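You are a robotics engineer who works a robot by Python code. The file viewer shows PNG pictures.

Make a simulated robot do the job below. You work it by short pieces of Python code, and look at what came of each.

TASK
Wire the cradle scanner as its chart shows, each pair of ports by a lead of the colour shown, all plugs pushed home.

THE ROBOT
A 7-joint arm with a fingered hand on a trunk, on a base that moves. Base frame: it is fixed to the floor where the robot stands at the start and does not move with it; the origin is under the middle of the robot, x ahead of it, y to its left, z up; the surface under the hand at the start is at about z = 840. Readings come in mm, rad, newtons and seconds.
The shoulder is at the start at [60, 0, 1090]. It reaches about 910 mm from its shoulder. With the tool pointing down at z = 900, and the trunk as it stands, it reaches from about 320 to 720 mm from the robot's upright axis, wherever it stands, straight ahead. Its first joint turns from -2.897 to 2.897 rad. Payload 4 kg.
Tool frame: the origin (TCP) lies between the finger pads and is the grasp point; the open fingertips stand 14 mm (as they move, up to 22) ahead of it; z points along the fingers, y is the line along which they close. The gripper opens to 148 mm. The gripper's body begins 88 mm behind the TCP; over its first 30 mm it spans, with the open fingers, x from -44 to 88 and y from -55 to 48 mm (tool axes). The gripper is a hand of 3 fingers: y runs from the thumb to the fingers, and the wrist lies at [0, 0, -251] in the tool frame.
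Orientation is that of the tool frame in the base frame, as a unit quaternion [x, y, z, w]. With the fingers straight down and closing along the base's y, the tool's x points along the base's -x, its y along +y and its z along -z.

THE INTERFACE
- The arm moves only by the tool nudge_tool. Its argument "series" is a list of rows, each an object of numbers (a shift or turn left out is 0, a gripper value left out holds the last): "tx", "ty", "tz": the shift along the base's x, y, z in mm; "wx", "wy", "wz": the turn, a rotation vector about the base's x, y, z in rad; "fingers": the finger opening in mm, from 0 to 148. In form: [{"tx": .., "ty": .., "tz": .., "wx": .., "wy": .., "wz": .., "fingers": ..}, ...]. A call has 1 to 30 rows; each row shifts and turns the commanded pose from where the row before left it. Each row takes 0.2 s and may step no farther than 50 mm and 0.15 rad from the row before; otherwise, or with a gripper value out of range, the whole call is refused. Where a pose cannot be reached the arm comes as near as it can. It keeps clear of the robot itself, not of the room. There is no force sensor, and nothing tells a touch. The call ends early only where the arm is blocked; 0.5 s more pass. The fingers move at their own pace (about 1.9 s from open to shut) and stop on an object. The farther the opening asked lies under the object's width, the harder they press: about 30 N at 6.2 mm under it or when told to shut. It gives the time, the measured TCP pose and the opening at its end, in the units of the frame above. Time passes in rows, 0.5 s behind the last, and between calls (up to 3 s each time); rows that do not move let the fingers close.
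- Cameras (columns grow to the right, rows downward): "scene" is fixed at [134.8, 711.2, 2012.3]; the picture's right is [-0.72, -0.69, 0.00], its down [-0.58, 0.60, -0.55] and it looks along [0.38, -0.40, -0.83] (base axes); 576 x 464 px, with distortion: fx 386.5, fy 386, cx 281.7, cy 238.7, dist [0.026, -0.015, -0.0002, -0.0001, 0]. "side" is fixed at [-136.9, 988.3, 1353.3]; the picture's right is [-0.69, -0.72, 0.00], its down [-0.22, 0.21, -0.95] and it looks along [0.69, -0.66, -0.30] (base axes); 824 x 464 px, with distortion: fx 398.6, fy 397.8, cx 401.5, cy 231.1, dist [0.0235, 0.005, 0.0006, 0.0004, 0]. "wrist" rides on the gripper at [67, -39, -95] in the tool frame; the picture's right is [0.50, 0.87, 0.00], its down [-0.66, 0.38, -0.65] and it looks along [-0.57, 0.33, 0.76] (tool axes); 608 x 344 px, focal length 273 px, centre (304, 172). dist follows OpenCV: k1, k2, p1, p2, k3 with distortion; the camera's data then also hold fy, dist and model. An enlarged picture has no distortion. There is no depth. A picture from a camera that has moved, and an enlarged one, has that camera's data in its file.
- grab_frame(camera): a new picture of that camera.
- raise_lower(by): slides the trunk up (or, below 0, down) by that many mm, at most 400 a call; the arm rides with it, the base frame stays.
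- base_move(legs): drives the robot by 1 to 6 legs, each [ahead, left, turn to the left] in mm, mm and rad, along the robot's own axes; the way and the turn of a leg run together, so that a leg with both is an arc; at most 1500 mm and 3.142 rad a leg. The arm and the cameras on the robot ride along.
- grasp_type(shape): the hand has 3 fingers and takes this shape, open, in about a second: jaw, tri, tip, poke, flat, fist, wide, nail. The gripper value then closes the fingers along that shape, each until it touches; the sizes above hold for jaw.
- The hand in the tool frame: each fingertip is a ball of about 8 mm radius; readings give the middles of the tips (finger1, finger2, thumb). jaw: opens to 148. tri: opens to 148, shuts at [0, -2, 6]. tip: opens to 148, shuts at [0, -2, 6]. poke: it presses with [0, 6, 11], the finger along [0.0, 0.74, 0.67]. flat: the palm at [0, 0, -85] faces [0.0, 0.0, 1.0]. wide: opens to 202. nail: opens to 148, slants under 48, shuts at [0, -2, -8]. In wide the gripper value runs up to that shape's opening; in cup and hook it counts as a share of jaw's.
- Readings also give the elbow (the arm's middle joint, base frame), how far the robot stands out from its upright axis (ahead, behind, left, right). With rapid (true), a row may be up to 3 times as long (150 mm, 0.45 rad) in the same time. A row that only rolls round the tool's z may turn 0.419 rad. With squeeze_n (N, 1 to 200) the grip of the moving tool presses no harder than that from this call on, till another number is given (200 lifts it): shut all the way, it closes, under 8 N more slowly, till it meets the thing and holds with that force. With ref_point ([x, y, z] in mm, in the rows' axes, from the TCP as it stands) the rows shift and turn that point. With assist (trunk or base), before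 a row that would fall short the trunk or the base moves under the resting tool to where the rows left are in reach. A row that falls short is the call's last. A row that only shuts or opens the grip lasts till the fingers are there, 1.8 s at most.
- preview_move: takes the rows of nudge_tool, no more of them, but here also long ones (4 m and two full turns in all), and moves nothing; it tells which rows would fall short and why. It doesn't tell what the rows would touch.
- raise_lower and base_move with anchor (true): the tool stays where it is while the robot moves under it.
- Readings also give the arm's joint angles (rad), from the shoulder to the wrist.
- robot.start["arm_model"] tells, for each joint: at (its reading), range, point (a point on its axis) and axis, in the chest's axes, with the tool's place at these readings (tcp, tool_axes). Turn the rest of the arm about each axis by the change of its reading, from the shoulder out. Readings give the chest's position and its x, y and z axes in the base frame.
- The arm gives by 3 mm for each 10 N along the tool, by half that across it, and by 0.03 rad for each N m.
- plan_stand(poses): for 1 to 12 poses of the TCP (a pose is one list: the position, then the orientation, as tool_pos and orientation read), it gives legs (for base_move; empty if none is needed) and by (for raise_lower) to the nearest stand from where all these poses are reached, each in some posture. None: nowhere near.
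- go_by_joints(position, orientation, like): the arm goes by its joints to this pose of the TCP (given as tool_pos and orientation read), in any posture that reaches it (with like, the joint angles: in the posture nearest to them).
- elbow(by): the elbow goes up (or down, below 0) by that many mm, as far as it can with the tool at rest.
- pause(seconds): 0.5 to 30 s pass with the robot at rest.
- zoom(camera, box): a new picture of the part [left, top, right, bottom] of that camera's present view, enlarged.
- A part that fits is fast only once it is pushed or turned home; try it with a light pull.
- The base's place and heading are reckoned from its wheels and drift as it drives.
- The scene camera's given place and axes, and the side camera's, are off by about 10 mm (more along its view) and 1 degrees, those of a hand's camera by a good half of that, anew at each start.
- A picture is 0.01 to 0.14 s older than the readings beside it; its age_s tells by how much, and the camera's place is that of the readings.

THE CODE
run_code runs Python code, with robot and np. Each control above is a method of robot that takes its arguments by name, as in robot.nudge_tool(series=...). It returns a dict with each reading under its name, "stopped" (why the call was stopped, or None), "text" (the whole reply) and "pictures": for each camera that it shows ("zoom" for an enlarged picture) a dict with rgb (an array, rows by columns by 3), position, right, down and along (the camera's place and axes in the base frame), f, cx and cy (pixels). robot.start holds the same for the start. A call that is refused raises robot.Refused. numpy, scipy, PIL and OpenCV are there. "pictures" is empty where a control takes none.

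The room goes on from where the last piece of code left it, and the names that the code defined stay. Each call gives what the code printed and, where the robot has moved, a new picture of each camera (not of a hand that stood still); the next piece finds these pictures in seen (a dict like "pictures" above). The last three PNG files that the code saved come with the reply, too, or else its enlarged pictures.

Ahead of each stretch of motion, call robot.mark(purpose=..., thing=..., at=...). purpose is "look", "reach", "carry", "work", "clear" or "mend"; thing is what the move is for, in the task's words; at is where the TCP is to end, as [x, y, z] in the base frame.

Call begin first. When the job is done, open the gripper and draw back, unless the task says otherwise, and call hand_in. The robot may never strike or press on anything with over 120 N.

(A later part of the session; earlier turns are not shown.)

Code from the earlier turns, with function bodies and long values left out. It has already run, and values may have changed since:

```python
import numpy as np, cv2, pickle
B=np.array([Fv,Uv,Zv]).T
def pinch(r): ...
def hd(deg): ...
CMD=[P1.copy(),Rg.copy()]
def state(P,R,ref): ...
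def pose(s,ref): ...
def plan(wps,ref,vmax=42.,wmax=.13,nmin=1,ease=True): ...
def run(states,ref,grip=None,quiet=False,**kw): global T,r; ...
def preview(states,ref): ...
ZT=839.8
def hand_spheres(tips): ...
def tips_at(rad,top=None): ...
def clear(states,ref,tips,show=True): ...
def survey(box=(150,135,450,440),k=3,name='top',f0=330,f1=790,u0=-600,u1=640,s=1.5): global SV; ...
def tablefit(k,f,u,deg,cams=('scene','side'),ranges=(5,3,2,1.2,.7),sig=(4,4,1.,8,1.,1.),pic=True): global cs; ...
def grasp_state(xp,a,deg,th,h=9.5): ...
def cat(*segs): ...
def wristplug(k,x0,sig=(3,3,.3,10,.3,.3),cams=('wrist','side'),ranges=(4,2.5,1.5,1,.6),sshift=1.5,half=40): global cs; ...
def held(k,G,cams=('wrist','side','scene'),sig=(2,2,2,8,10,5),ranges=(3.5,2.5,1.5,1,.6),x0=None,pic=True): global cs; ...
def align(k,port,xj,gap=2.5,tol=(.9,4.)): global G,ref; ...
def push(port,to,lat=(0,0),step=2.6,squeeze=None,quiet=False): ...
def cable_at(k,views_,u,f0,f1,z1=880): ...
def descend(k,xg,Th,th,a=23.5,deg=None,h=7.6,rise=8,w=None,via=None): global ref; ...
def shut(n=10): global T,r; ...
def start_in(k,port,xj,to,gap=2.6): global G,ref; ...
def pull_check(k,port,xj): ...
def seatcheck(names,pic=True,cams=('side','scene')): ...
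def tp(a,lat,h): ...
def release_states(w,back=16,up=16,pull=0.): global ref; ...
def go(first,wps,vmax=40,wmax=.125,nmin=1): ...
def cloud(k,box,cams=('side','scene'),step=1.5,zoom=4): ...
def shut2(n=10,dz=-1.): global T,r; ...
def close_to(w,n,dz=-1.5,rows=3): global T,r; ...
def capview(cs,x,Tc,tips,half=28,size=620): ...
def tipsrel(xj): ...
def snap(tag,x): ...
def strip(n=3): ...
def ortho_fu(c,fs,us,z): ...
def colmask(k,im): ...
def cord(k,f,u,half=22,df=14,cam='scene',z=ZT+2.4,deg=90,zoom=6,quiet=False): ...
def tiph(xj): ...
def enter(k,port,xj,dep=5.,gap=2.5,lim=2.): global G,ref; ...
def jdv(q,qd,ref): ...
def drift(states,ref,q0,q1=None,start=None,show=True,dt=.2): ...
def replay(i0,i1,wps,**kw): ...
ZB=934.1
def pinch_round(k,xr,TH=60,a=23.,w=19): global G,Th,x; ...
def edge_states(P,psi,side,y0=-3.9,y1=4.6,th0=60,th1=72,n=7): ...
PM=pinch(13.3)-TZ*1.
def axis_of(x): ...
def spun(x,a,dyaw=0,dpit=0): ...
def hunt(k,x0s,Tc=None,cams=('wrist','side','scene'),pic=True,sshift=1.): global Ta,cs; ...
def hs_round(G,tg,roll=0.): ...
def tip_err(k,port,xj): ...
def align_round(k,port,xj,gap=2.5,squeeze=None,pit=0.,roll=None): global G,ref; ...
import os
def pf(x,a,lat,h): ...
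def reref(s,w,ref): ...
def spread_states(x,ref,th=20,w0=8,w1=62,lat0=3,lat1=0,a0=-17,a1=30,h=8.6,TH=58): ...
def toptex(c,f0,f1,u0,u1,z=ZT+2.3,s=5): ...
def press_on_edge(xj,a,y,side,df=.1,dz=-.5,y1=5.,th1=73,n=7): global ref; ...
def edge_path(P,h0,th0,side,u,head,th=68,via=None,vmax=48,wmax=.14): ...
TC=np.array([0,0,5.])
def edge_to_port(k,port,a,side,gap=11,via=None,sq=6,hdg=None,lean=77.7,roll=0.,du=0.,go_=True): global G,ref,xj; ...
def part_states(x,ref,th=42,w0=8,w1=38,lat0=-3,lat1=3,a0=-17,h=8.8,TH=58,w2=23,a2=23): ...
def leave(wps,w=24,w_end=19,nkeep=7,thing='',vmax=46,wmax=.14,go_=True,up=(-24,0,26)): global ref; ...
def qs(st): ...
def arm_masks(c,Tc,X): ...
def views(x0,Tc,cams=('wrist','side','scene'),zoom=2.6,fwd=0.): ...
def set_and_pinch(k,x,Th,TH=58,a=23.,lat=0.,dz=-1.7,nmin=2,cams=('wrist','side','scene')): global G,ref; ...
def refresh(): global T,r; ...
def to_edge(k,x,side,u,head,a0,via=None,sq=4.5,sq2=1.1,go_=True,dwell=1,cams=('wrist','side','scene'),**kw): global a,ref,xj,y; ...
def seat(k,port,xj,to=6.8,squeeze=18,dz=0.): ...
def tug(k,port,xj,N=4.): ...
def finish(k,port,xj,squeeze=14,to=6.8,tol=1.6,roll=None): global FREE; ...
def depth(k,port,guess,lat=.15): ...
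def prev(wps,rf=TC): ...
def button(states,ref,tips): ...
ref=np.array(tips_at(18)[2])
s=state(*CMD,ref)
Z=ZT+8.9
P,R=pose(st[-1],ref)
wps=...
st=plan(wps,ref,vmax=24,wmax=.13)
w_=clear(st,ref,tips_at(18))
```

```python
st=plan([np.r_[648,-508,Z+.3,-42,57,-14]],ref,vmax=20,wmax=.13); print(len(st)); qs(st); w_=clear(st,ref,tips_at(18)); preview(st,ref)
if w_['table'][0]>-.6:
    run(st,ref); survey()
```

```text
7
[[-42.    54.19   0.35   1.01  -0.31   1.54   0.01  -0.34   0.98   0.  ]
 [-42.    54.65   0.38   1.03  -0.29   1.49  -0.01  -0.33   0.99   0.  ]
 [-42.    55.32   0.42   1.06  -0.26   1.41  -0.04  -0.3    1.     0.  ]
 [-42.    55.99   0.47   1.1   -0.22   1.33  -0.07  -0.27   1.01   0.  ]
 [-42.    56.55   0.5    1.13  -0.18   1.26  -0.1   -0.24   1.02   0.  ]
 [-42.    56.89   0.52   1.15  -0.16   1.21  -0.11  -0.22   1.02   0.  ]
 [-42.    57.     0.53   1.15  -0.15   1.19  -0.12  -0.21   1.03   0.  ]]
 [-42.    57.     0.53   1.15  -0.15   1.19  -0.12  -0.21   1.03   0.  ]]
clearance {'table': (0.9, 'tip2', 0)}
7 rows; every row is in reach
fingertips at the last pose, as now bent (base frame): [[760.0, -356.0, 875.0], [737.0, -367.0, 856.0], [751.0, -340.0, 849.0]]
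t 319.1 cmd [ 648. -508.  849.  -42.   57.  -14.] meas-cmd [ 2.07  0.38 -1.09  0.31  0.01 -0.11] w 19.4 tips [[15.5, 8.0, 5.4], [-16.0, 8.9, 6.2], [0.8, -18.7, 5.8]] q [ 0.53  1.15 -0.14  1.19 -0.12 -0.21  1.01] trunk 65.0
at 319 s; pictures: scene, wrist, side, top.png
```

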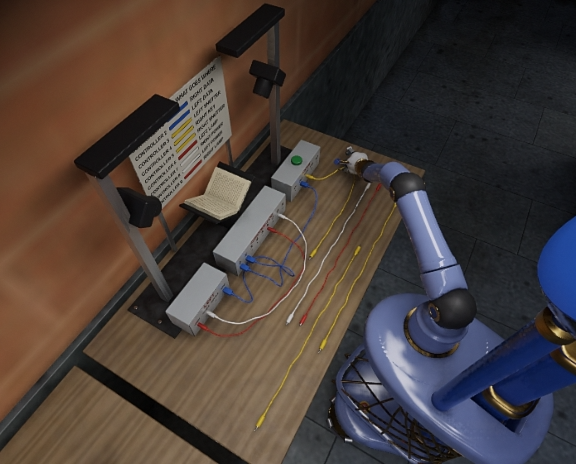

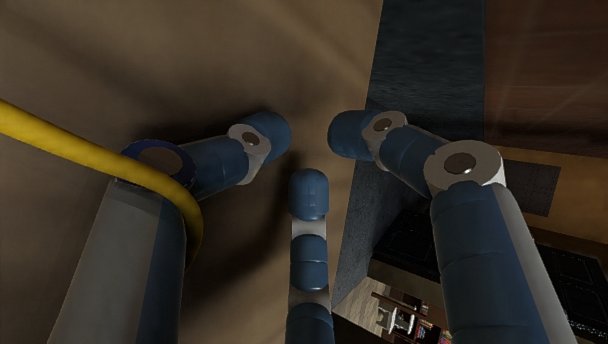

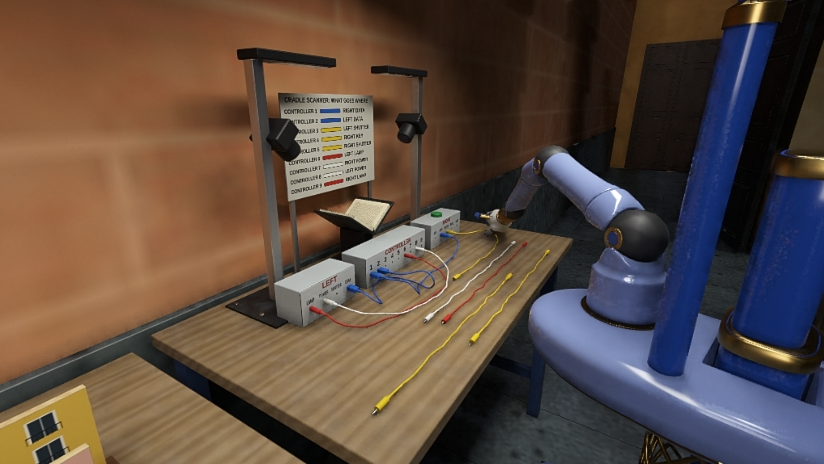

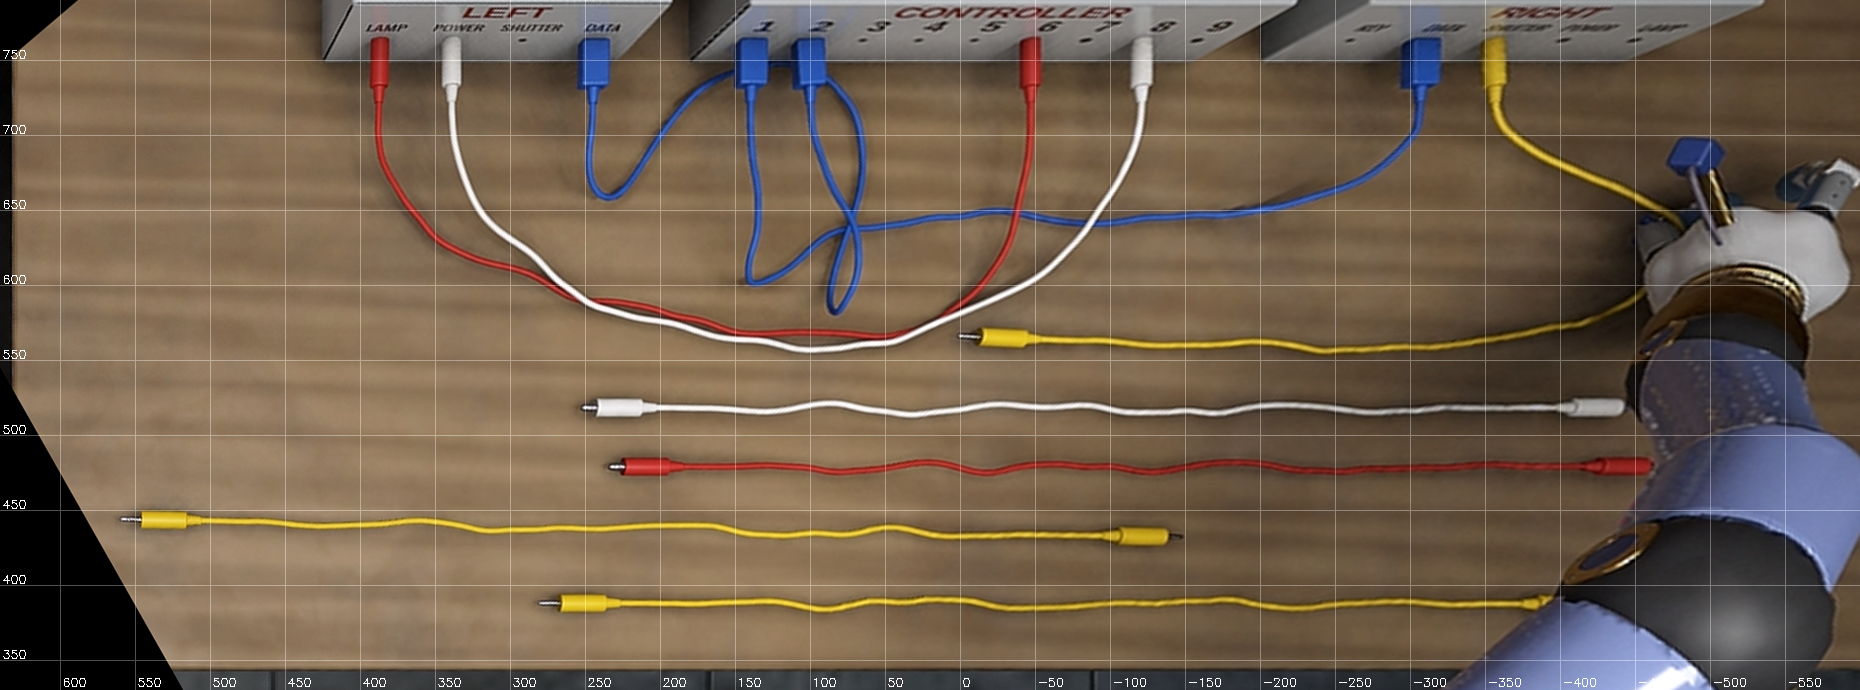

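```python
st1=plan([np.r_[652,-528,Z+1.2,-44,60,-11]],ref,vmax=14,nmin=3)
st=go(st1,[np.r_[642,-480,Z+14,-42,64,-4],np.r_[618,-390,Z+44,-32,67,0],np.r_[600,-320,Z+62,-15,67,0]],vmax=32,wmax=.12)
print(len(st)); qs(st); w_=clear(st,ref,tips_at(18))
if w_['table'][0]>-.6:
    robot.mark(purpose='clear',thing='yellow cord',at=list(pose(st[-1],ref)[0]))
    run(st,ref); survey()
```

```text
14
[[-42.34  57.52   0.54   1.16  -0.14   1.18  -0.11  -0.22   1.02   0.  ]
 [-43.79  59.69   0.58   1.2   -0.1    1.12  -0.13  -0.23   1.03   0.  ]
 [-43.85  60.87   0.6    1.18  -0.07   1.17  -0.14  -0.28   1.04   0.  ]
 [-41.37  64.49   0.68   1.06   0.05   1.45  -0.23  -0.49   1.08   0.  ]
 [-35.33  66.71   0.76   0.94   0.13   1.7   -0.38  -0.65   1.13   0.  ]
 [-24.83  67.     0.85   0.85   0.2    1.87  -0.64  -0.72   1.19   0.  ]
 [-16.09  67.     0.92   0.82   0.24   1.9   -0.89  -0.75   1.27   0.  ]
 [-15.    67.     0.93   0.82   0.24   1.91  -0.92  -0.75   1.29   0.  ]]
clearance {'table': (1.4, 'tip2', 0)}
t 322.1 cmd [ 600.  -320.   910.7  -15.    67.     0. ] meas-cmd [ 1.88 -0.4  -0.67  0.11  0.26 -0.17] w 19.0 tips [[15.5, 8.0, 5.4], [-16.0, 8.9, 6.2], [-0.5, -16.5, 6.1]] q [ 0.9   0.82  0.22  1.9  -0.91 -0.77  1.29] trunk 65.0
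at 322 s; pictures: scene, wrist, side, top.png
```

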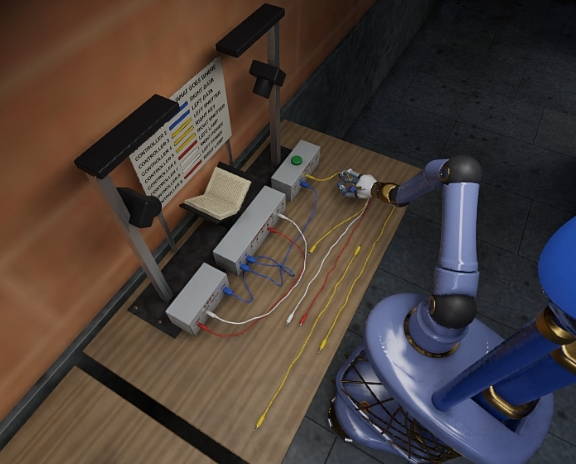

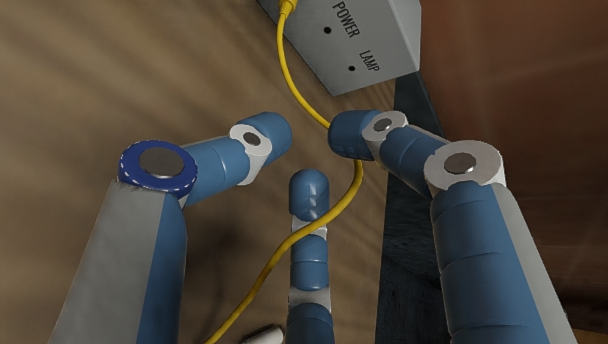

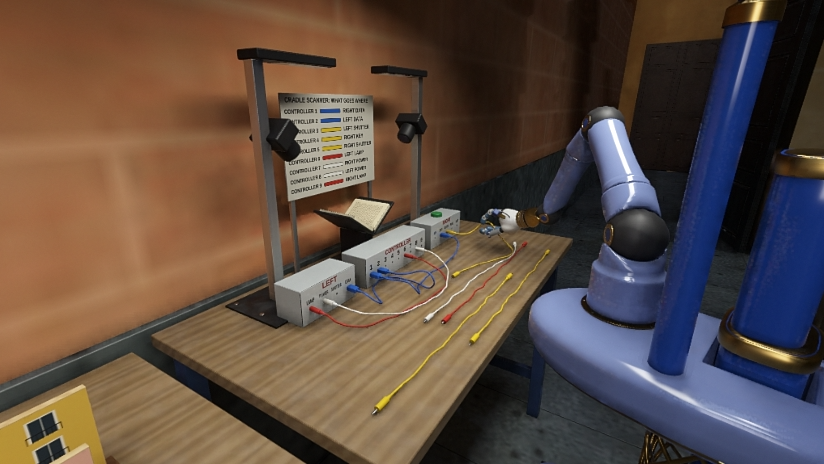

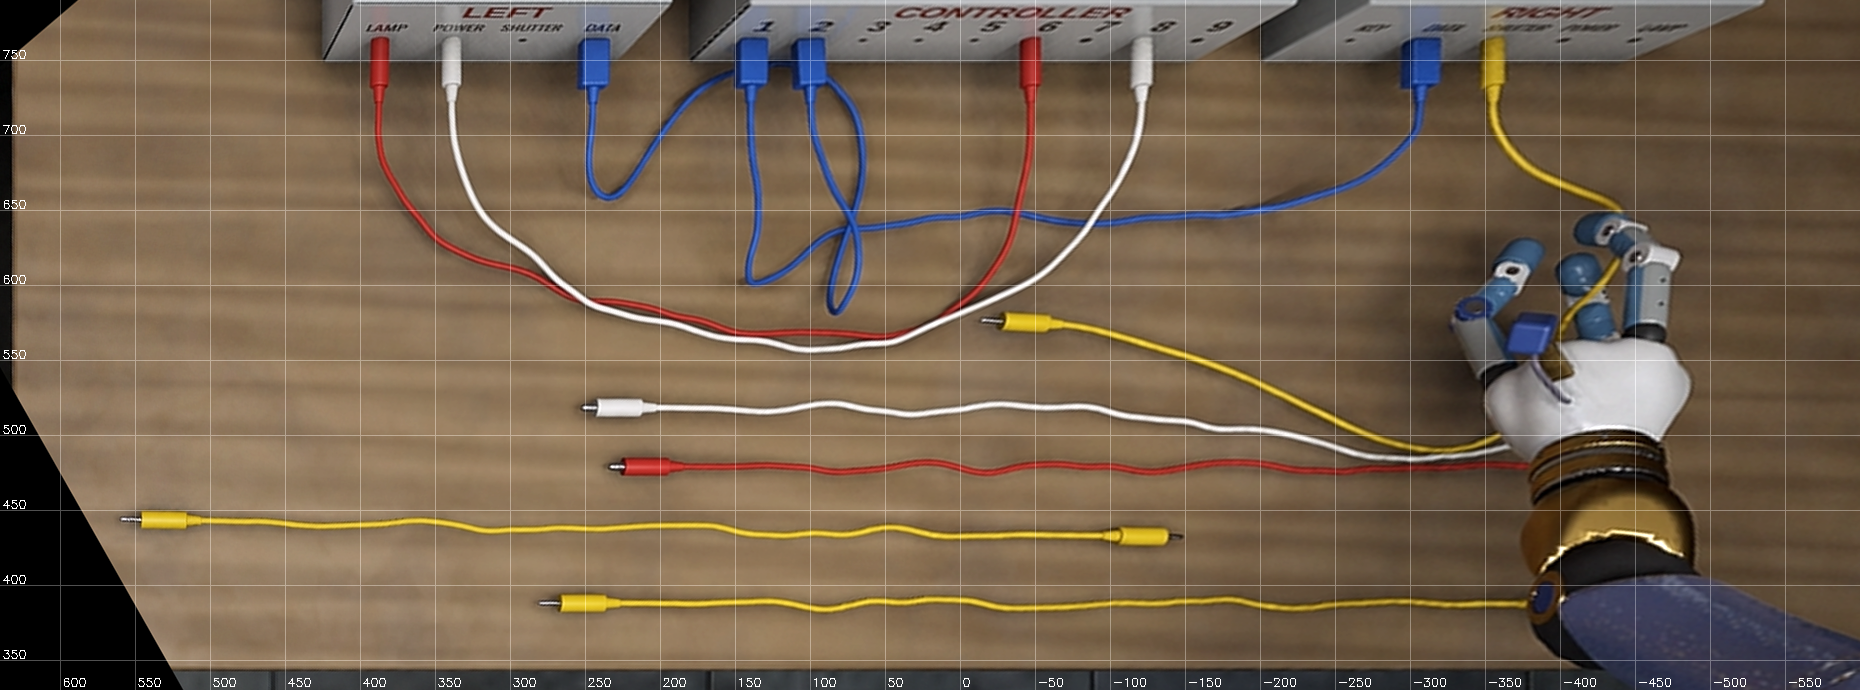

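```python
ref=TC; s=state(*CMD,ref); print(s)
st=plan([np.r_[s[:3]+[-12,-38,-8],-2,60,-3],np.r_[s[:3]+[-22,-72,-6],8,55,-6]],ref,vmax=18,wmax=.1); print(len(st)); qs(st); clear(st,ref,tips_at(38))
robot.mark(purpose='mend',thing='yellow cord lying over a finger',at=list(pose(st[-1],ref)[0]))
run(st,ref,grip=58); survey()
```

```text
[ 598.47 -335.73  919.38  -15.     67.      0.  ]
8
[[-13.83  66.35   0.92   0.82   0.22   1.88  -0.97  -0.75   1.34   0.  ]
 [-10.97  64.78   0.94   0.84   0.22   1.83  -1.12  -0.72   1.43   0.  ]
 [ -6.75  62.49   0.96   0.86   0.21   1.73  -1.34  -0.7    1.57   0.  ]
 [ -2.48  60.25   0.97   0.89   0.19   1.63  -1.54  -0.72   1.72   0.  ]
 [  1.81  58.05   0.95   0.92   0.14   1.52  -1.71  -0.77   1.85   0.  ]
 [  5.32  56.3    0.94   0.95   0.1    1.42  -1.83  -0.83   1.93   0.  ]
 [  7.34  55.32   0.93   0.96   0.08   1.36  -1.88  -0.87   1.97   0.  ]
 [  8.    55.     0.93   0.97   0.07   1.34  -1.9   -0.88   1.98   0.  ]]
 [  8.    55.     0.93   0.97   0.07   1.34  -1.9   -0.88   1.98   0.  ]]
clearance {}
t 324.1 cmd [ 576.47 -407.73  913.38    8.     55.     -6.  ] meas-cmd [ 0.61 -1.38 -0.81  0.18  0.19 -0.01] w 58.5 tips [[31.4, 17.5, 5.4], [-31.6, 19.0, 6.3], [-0.1, -37.1, 5.9]] q [ 0.91  0.97  0.04  1.34 -1.87 -0.9   1.97] trunk 65.0
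at 324 s; pictures: scene, wrist, side, top.png
```

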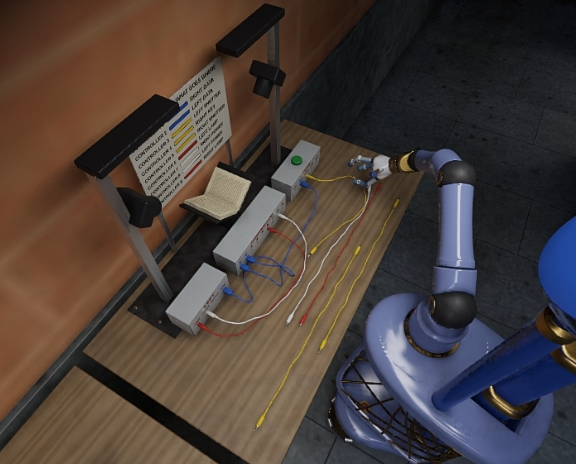

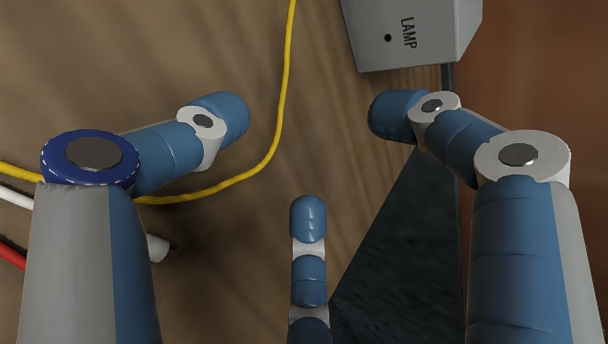

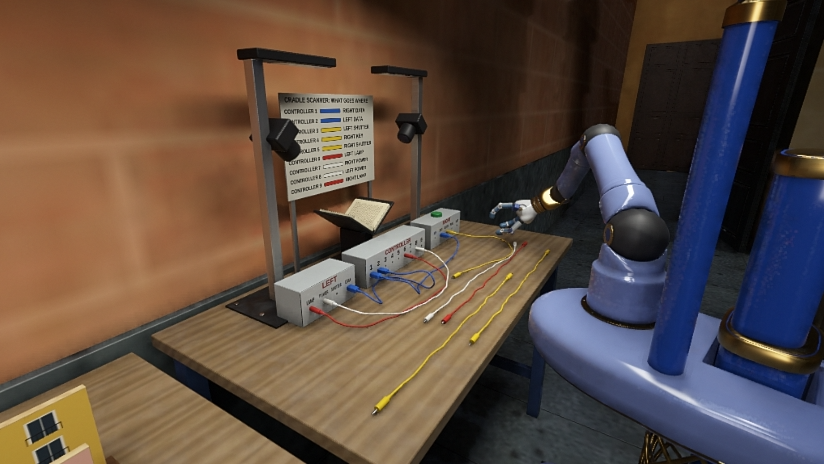

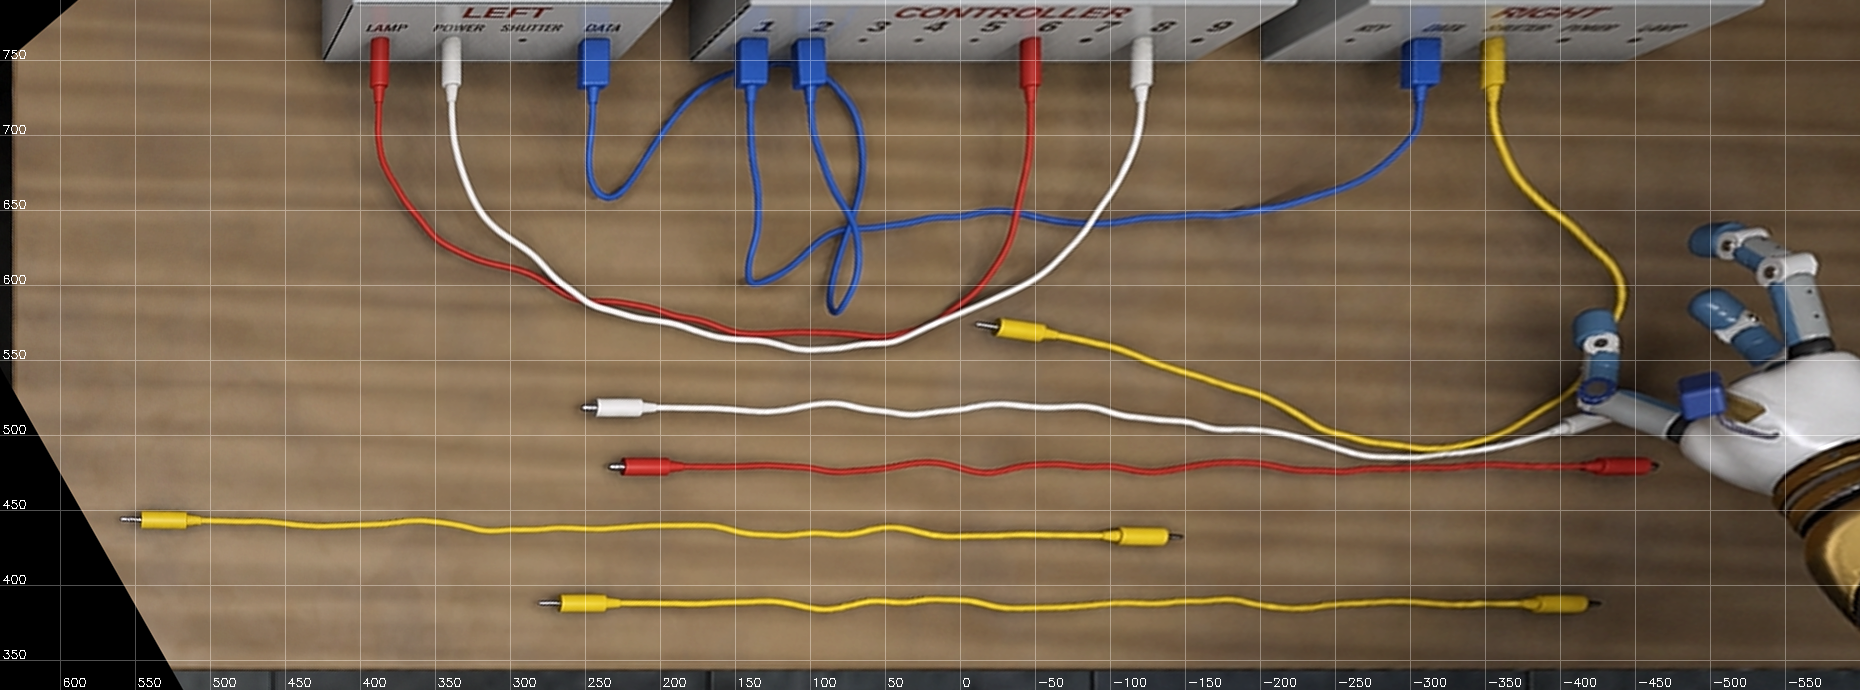

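```python
xy=tablefit('y',573,-25,83); k='y'; xr=xy.copy(); xr[2]=ZT+5.8; xr[4:]=0
ref=pinch(17.5); gs=grasp_state(xr,23,xr[3],60,7.4)
wps=[np.r_[570,-250,915,45,60,0],gs+[-2,-16,36,-3,0,0],gs+[0,0,13,0,0,0]]
st=plan(wps,ref,vmax=46,wmax=.14); print(len(st)); qs(st); clear(st,ref,tips_at(19)); preview(st,ref)
```

```text
fit [571.91 -23.48 845.39  82.03   0.17   0.01] sd [0.17 0.33 0.23 0.49 0.55 1.  ] handshift [0. 0. 0.] {} [85, 68] rms 0.33 ports []
13
[[ 9.94 55.4   0.91  0.97  0.04  1.34 -1.89 -0.93  1.97  0.  ]
 [14.69 56.35  0.91  0.98  0.04  1.32 -1.94 -1.01  1.97  0.  ]
 [21.74 57.67  0.91  0.99  0.05  1.3  -2.   -1.12  1.97  0.  ]
 [28.91 58.8   0.9   1.01  0.06  1.28 -2.06 -1.21  1.95  0.  ]
 [36.21 59.61  0.88  1.01  0.07  1.28 -2.11 -1.29  1.93  0.  ]
 [43.61 59.99  0.85  1.01  0.08  1.29 -2.17 -1.35  1.9   0.  ]
 [51.04 60.    0.81  1.    0.09  1.32 -2.22 -1.39  1.86  0.  ]
 [58.47 60.    0.76  0.99  0.11  1.36 -2.28 -1.41  1.81  0.  ]
 [65.88 60.    0.71  0.98  0.13  1.4  -2.33 -1.42  1.77  0.  ]
 [73.15 60.    0.65  0.99  0.14  1.43 -2.37 -1.42  1.73  0.  ]
 [79.05 60.    0.6   1.    0.16  1.44 -2.41 -1.41  1.7   0.  ]
 [81.48 60.    0.57  1.04  0.17  1.43 -2.43 -1.4   1.68  0.  ]
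 [82.03 60.    0.57  1.06  0.17  1.42 -2.43 -1.4   1.68  0.  ]]
 [82.03 60.    0.57  1.06  0.17  1.42 -2.43 -1.4   1.68  0.  ]]
clearance {'table': (10.9, 'dist1', 12)}
13 rows; every row is in reach
fingertips at the last pose, as now bent (base frame): [[563.0, 112.0, 900.0], [598.0, 88.0, 852.0], [534.0, 81.0, 852.0]]
at 324 s; pictures: scene, wrist, side, o.png
```

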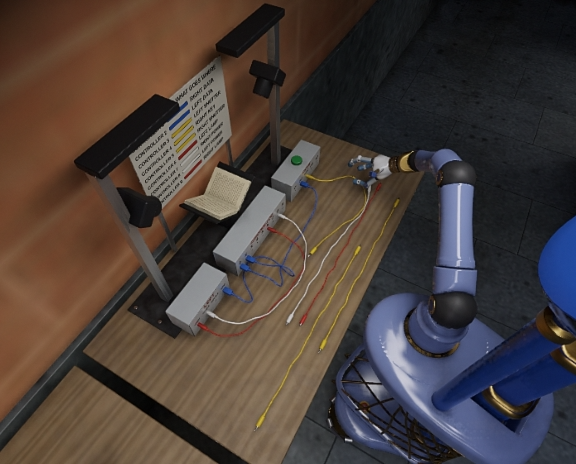

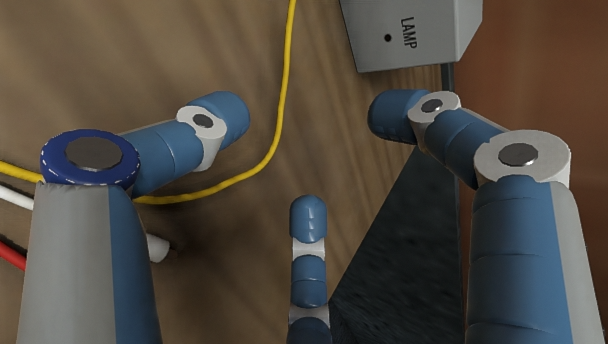

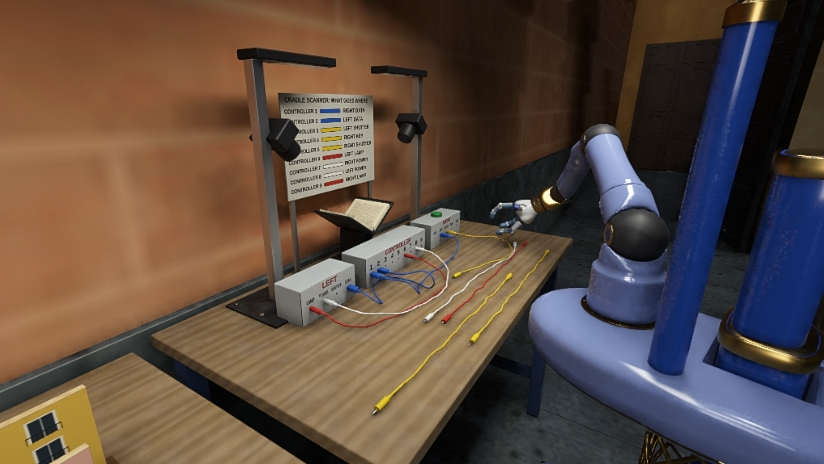

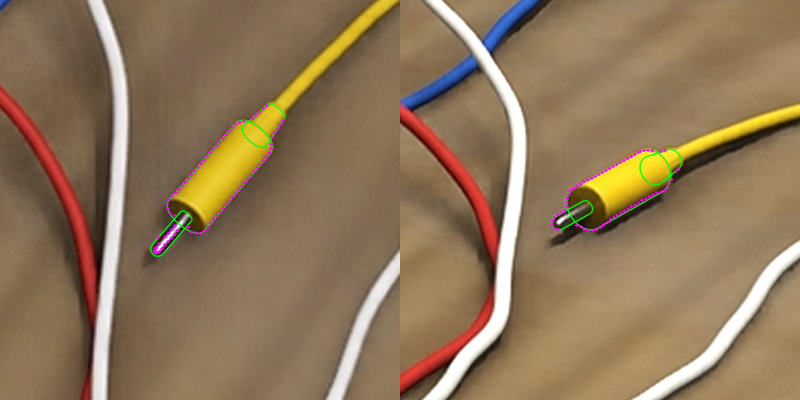

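```python
robot.mark(purpose='reach',thing='other yellow plug',at=list(pose(st[-1],ref)[0]))
run(st,ref,grip=19)
x,Th=wristplug('y',xr,sig=(1,1,.2,3,.3,.01),cams=('wrist','side','scene'),half=45); os.replace('o.png','o1.png')
if np.abs(x[:2]-xr[:2]).max()<2 and np.abs(B.T@(Th[0]-CMD[0])).max()<3.5:
    x=set_and_pinch('y',x,Th,TH=60,nmin=4,dz=-2.1)
```

```text
t 327.2 cmd [568.72 -46.26 860.2   82.03  60.     0.  ] meas-cmd [ 0.78  0.48  1.02  0.21  0.07 -0.05] w 18.4 tips [[14.8, 9.0, 6.0], [-14.9, 8.2, 5.2], [-0.4, -17.3, 6.2]] q [ 0.56  1.06  0.17  1.41 -2.43 -1.4   1.68] trunk 65.0
fit [571.94 -23.41 845.55  82.03  -0.02   0.  ] sd [0.13 0.31 0.15 0.26 0.27 0.01] handshift [ 0.21 -1.07 -0.31] {} [96, 61, 61] rms 0.33 ports []
hand-cmd [ 0.6  -0.83  0.2 ] tips in plug frame [[-10.8, -1.0, 37.4], [-24.5, -15.3, 15.2], [-23.8, 14.1, 14.5]]
t 328.6 cmd [568.27 -45.52 844.94  82.03  60.     0.  ] meas-cmd [ 1.45 -1.86  0.79  0.3   0.08  0.  ] w 15.9 tips [[10.4, 5.8, 3.6], [-10.5, 8.3, 4.9], [-0.6, -13.2, 4.7]] q [ 0.56  1.09  0.16  1.4  -2.43 -1.39  1.67] trunk 65.0
fit [573.49 -24.07 845.42  80.41  -0.87   0.  ] sd [0.17 0.37 0.27 0.5  0.64 0.01] handshift [ 0.37 -0.12  1.31] {} [96, 33, 52] rms 0.40 ports []
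change [ 1.55 -0.66 -0.18 -1.61 -0.87  0.  ] tips in plug frame [[-15.0, 0.8, 20.1], [-21.6, -12.1, 4.7], [-23.6, 11.4, 2.9]]
at 329 s; pictures: scene, wrist, side, o1.png, o.png
```

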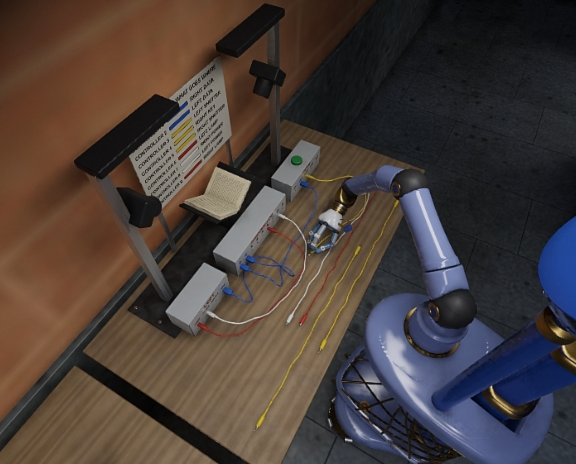

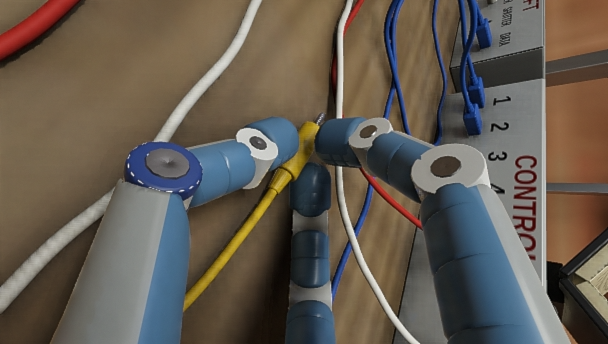

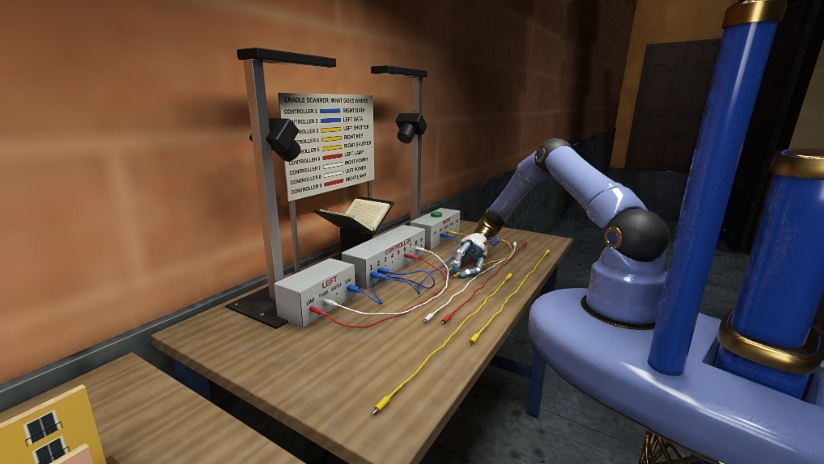

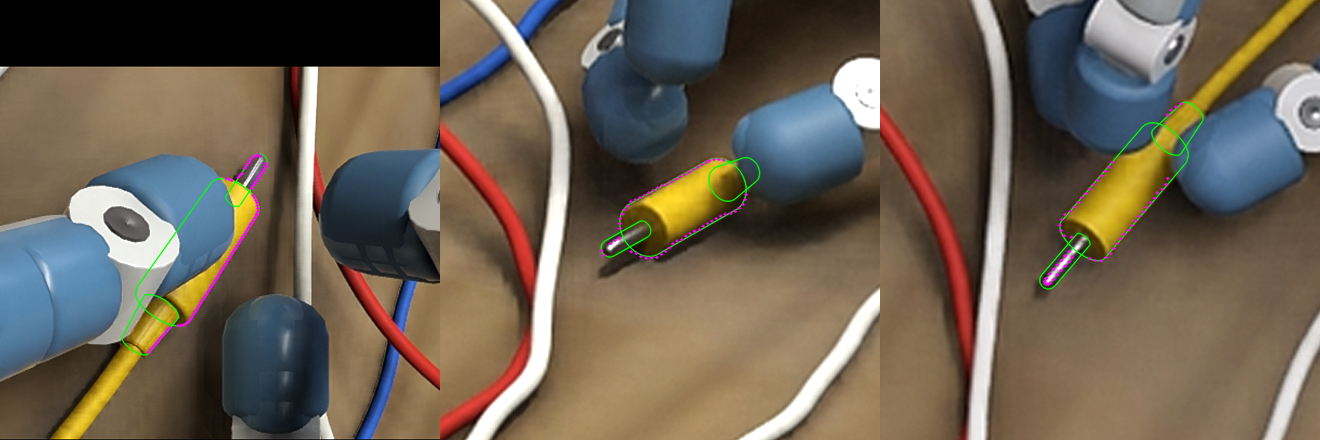

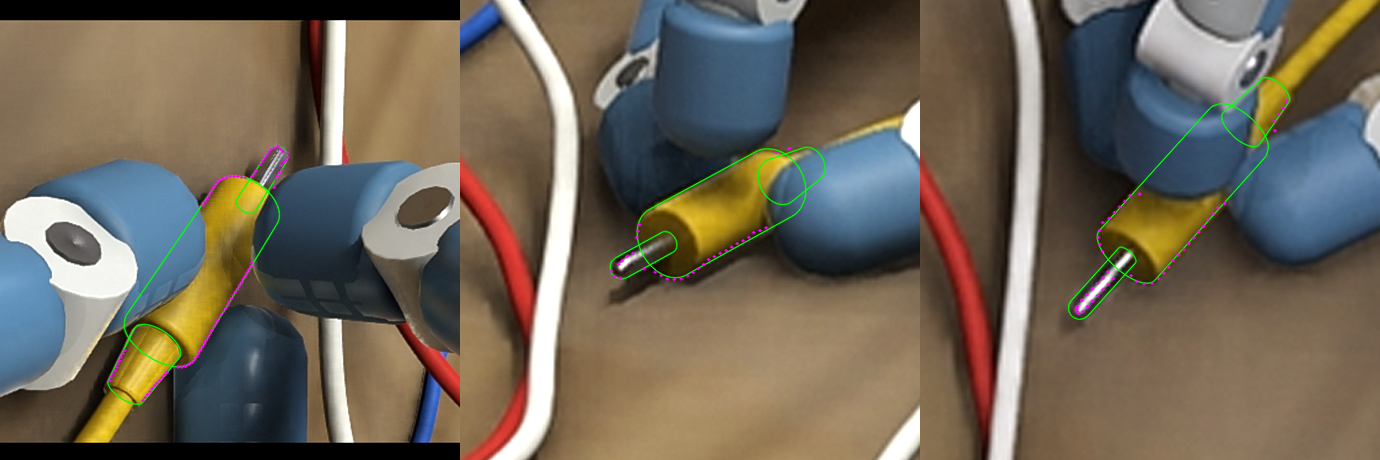

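```python
ref=PM; s=state(*CMD,ref)
run([s+[0,0,.1,0,-3.5,0],s+[0,0,.3,0,-6,0]],ref,squeeze_n=1.5)
xg=x.copy(); xg[2]=ZT+5.8; xg[4:]=0
x,G=held('y',None,x0=xg,sig=(2,2,.3,8,1,.01))
```

```text
t 329.4 cmd [568.29 -45.34 847.56  82.03  54.     0.  ] meas-cmd [ 0.82 -1.45  0.42  0.17  0.18  0.04] w 14.6 tips [[10.5, 6.5, 5.1], [-10.5, 8.3, 4.9], [-0.6, -13.2, 4.7]] q [ 0.52  1.02  0.13  1.46 -2.45 -1.31  1.68] trunk 65.0
fit [573.62 -23.72 845.4   82.22  -0.4   -0.  ] sd [0.17 0.35 0.22 0.48 0.65 0.01] handshift [ 0.85 -0.21  1.71] {} [102, 31, 47] rms 0.41 ports []
change [ 0.14  0.35 -0.2   1.81 -0.4  -0.  ] tips in plug frame [[-11.8, 0.6, 19.3], [-22.0, -11.5, 5.4], [-23.4, 12.1, 3.7]]
at 329 s; pictures: scene, wrist, side, o.png
```

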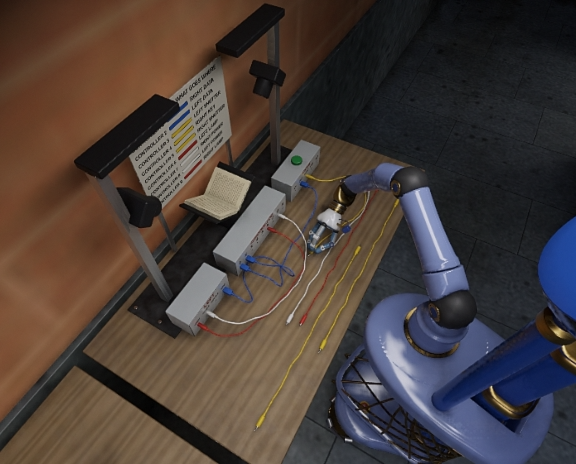

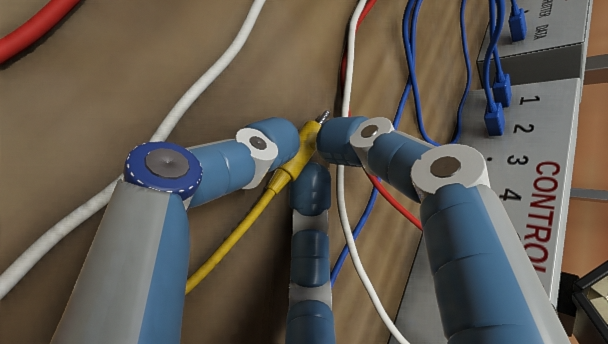

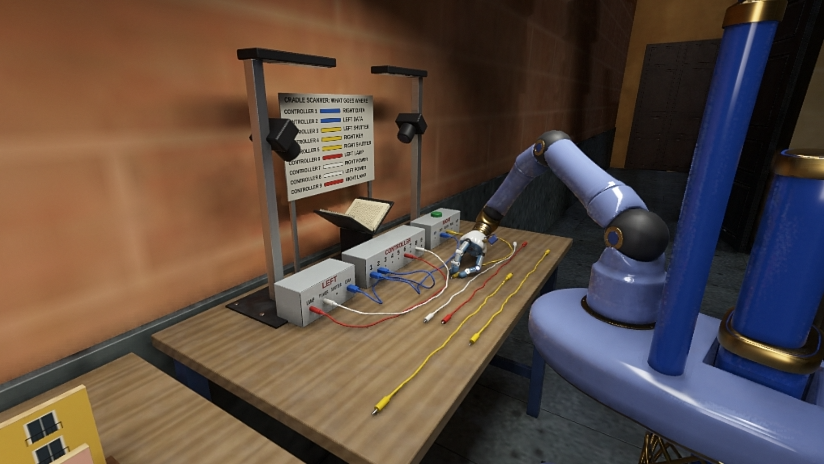

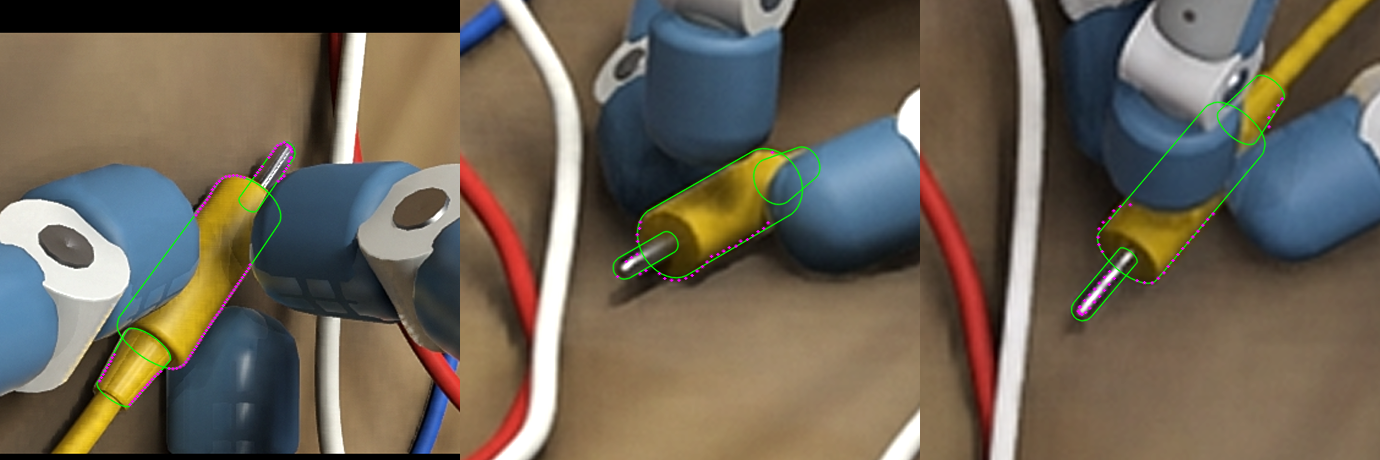

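```python
st=to_edge('y',x,1,45,56,22.7,go_=False); print(np.round(st,0)); qs(st); w_=clear(st[2:],ref,tips_at(15.7,12.7)); w2_=clear([np.r_[749.4,44,933.8,56,73,-30]],PM,tips_at(13.5,12.7))
if min(v[0] for v in w_.values())>3 and min([v[0] for n_,v in w2_.items() if n_[:3]!='box']+[20])>2:
    ok=to_edge('y',x,1,45,56,22.7); print(ok)
```

```text
[[569. -45. 843.  82.  54.   0.]
 [575. -43. 854.  81.  56.   0.]
 [592. -34. 877.  78.  59.  -0.]
 [623. -19. 903.  73.  62.  -1.]
 [656.  -2. 926.  68.  65.  -4.]
 [692.  16. 943.  63.  67.  -7.]
 [724.  32. 949.  59.  68. -11.]
 [743.  42. 947.  57.  68. -13.]
 [749.  45. 945.  56.  68. -14.]]
[[82.03 54.    0.52  1.02  0.13  1.47 -2.45 -1.3   1.67  0.  ]
 [80.96 55.67  0.53  1.01  0.14  1.47 -2.42 -1.32  1.69  0.  ]
 [77.97 59.03  0.54  1.    0.17  1.46 -2.37 -1.34  1.73  0.  ]
 [72.94 62.48  0.54  0.97  0.22  1.48 -2.27 -1.3   1.76  0.  ]
 [67.78 65.22  0.54  0.94  0.27  1.52 -2.16 -1.22  1.76  0.  ]
 [62.63 67.31  0.52  0.92  0.32  1.55 -2.05 -1.12  1.72  0.  ]
 [58.6  68.    0.5   0.92  0.36  1.56 -1.95 -1.    1.67  0.  ]
 [56.58 68.    0.47  0.93  0.39  1.56 -1.9  -0.93  1.61  0.  ]
 [56.   68.    0.47  0.94  0.39  1.56 -1.88 -0.91  1.59  0.  ]]
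 [56.   68.    0.47  0.94  0.39  1.56 -1.88 -0.91  1.59  0.  ]]
clearance {'box1': (8.1, 'tip2', 6)}
clearance {'box1': (-2.5, 'tip1', 0)}
t 331.6 cmd [749.2  45.  945.4  56.   68.  -14. ] meas-cmd [ 1.28 -1.81  2.12 -0.05  0.25 -0.13] w 12.0 tips [[6.5, 3.9, 3.1], [-10.5, 6.6, 5.1], [0.4, -14.4, 5.9]] q [ 0.46  0.93  0.38  1.55 -1.87 -0.92  1.59] trunk 65.0
fit [761.29  63.66 951.32  58.82  13.19  -0.  ] sd [0.26 0.29 0.24 1.27 1.1  0.01] handshift [-0.25 -0.1   0.57] {} [70, 32, 37] rms 0.28 ports []
tips in plug frame [[-16.8, 4.8, 16.9], [-22.8, -8.7, 7.9], [-23.0, 13.8, 0.8]] a 22.9 y -4.9 hand-cmd [ 0.36 -1.02  1.62]
Pt [748.54  44.61 939.4 ]
t 333.5 cmd [748.98  43.21 932.99  56.    73.   -30.  ] meas-cmd [ 0.5  -1.56  1.94  0.12  0.13  0.06] w 11.2 tips [[11.7, 7.4, 6.0], [-9.7, 7.7, 5.9], [-0.3, -13.1, 5.3]] q [ 0.55  1.03  0.48  1.59 -1.77 -0.9   1.13] trunk 65.0
fit [760.66  64.66 940.67  55.38   1.07  -0.  ] sd [0.25 0.3  0.21 0.98 0.43 0.01] handshift [-0.76 -0.22 -0.36] {} [72, 53, 22] rms 0.27 ports []
tips in plug frame [[-18.4, 6.5, 10.3], [-23.8, -11.8, 0.6], [-25.5, 6.9, -12.4]] a 24.6 y 6.2 hand-cmd [-0.51 -1.02  0.61]
True
at 334 s; pictures: scene, wrist, side, o1.png, o.png
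```

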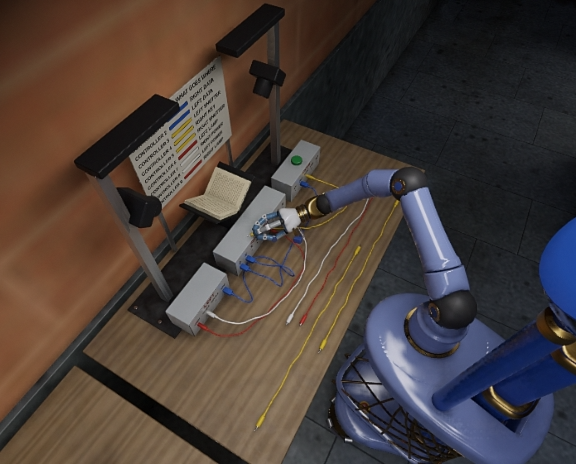

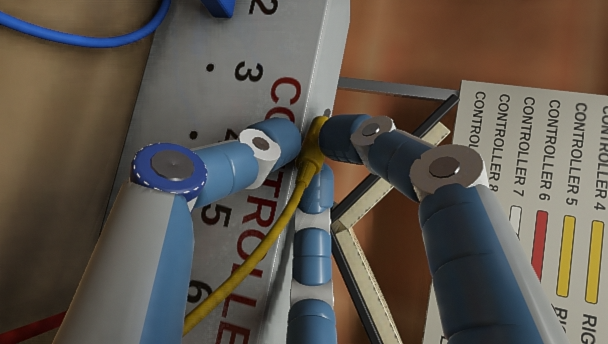

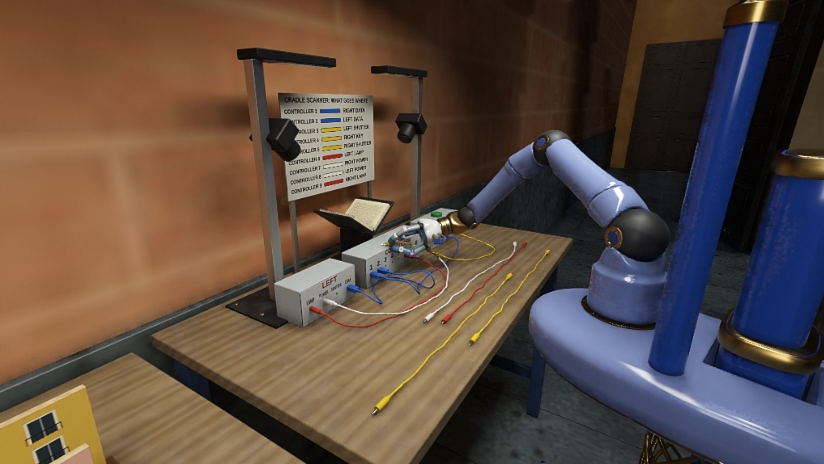

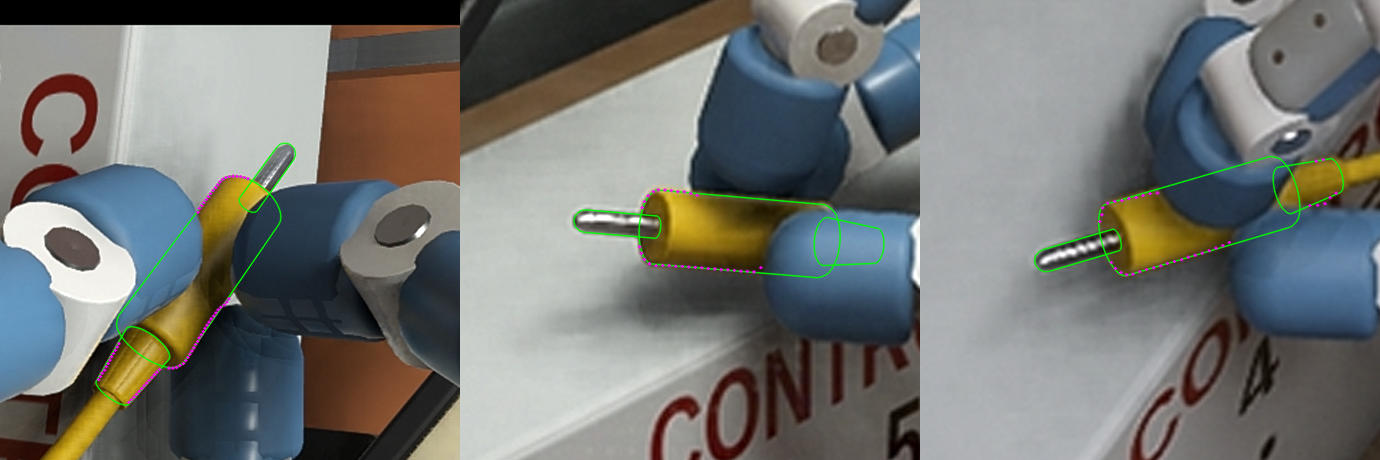

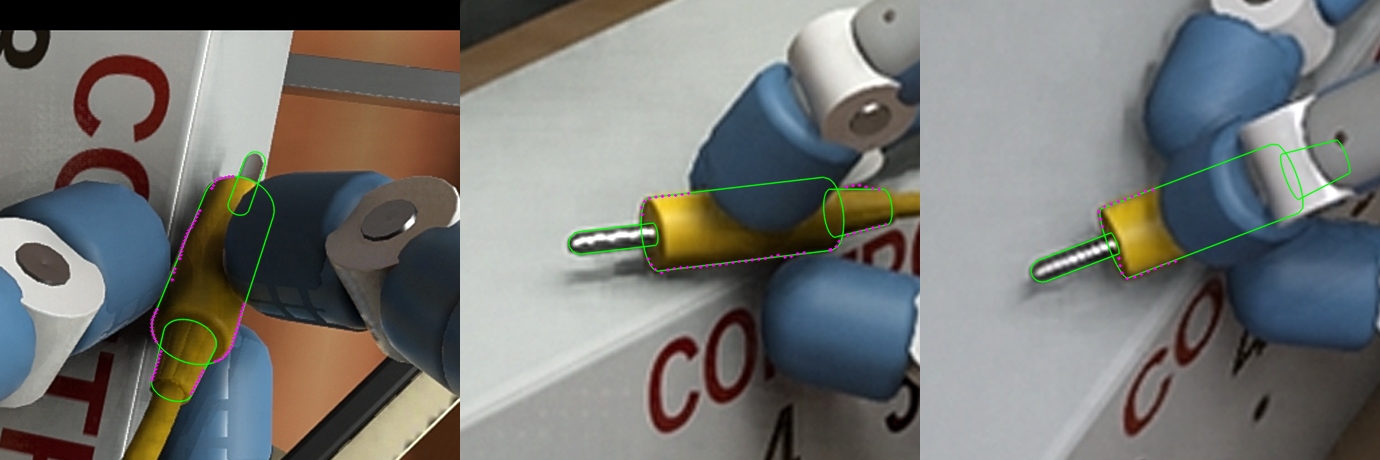

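```python
port='C5'
via=[np.r_[694,40,ZB+12,37,77,-4],np.r_[690,31,884,5,77,8]]
st=edge_to_port('y',port,24.3,1,go_=False,hdg=0.,via=via,lean=77,roll=8); qs(st); clear(st[4:],ref,tips_at(12.5))
clear([np.r_[726,10.6,879.1,0,77,8]],TC,tips_at(12))
xj=edge_to_port('y',port,24.3,1,hdg=0.,sq=8,via=via,lean=77,roll=8)
```

```text
[[56.   73.    0.55  1.03  0.48  1.6  -1.76 -0.89  1.12  0.  ]
 [56.   74.    0.55  1.03  0.48  1.59 -1.77 -0.91  1.13  0.  ]
 [56.   75.94  0.54  1.04  0.47  1.55 -1.81 -0.97  1.28  0.  ]
 [51.91 77.    0.58  1.    0.46  1.65 -1.77 -0.97  1.42  0.  ]
 [40.27 77.    0.68  0.92  0.54  1.93 -1.48 -0.86  1.25  0.  ]
 [28.34 77.    0.71  0.93  0.58  2.08 -1.11 -0.84  1.03  0.  ]
 [16.03 77.    0.66  1.    0.59  2.17 -0.73 -0.96  0.82  0.  ]
 [ 4.1  77.    0.58  1.08  0.59  2.21 -0.43 -1.14  0.69  0.  ]
 [-0.   77.    0.57  1.09  0.59  2.18 -0.37 -1.16  0.68  0.  ]]
 [-0.   77.    0.57  1.09  0.59  2.18 -0.37 -1.16  0.68  0.  ]]
clearance {'box1': (3.1, 'tip2', 0), 'table': (9.9, 'fing1', 12)}
clearance {'box1': (11.4, 'tip0', 0), 'C6': (5.7, 'dist1', 0), 'table': (10.0, 'fing1', 0)}
t 337.4 cmd [699.81  10.57 879.08  -0.    77.     8.  ] meas-cmd [ 1.24 -0.14 -0.48  0.21  0.13 -0.15] w 11.1 tips [[10.2, 6.6, 5.0], [-9.6, 5.8, 5.6], [0.2, -11.8, 4.7]] q [ 0.56  1.09  0.58  2.17 -0.37 -1.16  0.69] trunk 65.0
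fit [724.21   9.76 877.6   -1.73  -2.5   -0.  ] sd [0.28 0.24 0.22 0.47 0.44 0.01] handshift [ 1.03  0.34 -0.11] {} [68, 40, 44] rms 0.29 ports []
tips in plug frame [[-20.5, -1.7, 11.9], [-22.8, -8.6, -6.6], [-24.6, 11.3, -4.0]] a 23.7 y 5.4 hand-cmd [ 1.64  0.26 -0.36]
anchor [ 1.66  0.52 -0.74] sd [0.16 0.08 0.06] corr 0.99 8259
fit [724.04   9.96 877.64  -1.8   -2.52  -0.  ] sd [0.26 0.22 0.21 0.4  0.4  0.01] handshift [ 0.13 -0.23  0.21] {} [64, 39, 44] rms 0.27 ports []
front-port [-25.07  -0.61  -1.44] tip-port [-11.09  -1.05  -2.05] hand-cmd [ 1.79  0.28 -0.53]
tips in plug frame [[-20.2, -1.9, 11.7], [-22.5, -8.8, -6.8], [-24.3, 11.1, -4.2]]
at 337 s; pictures: scene, wrist, side, o.png
```

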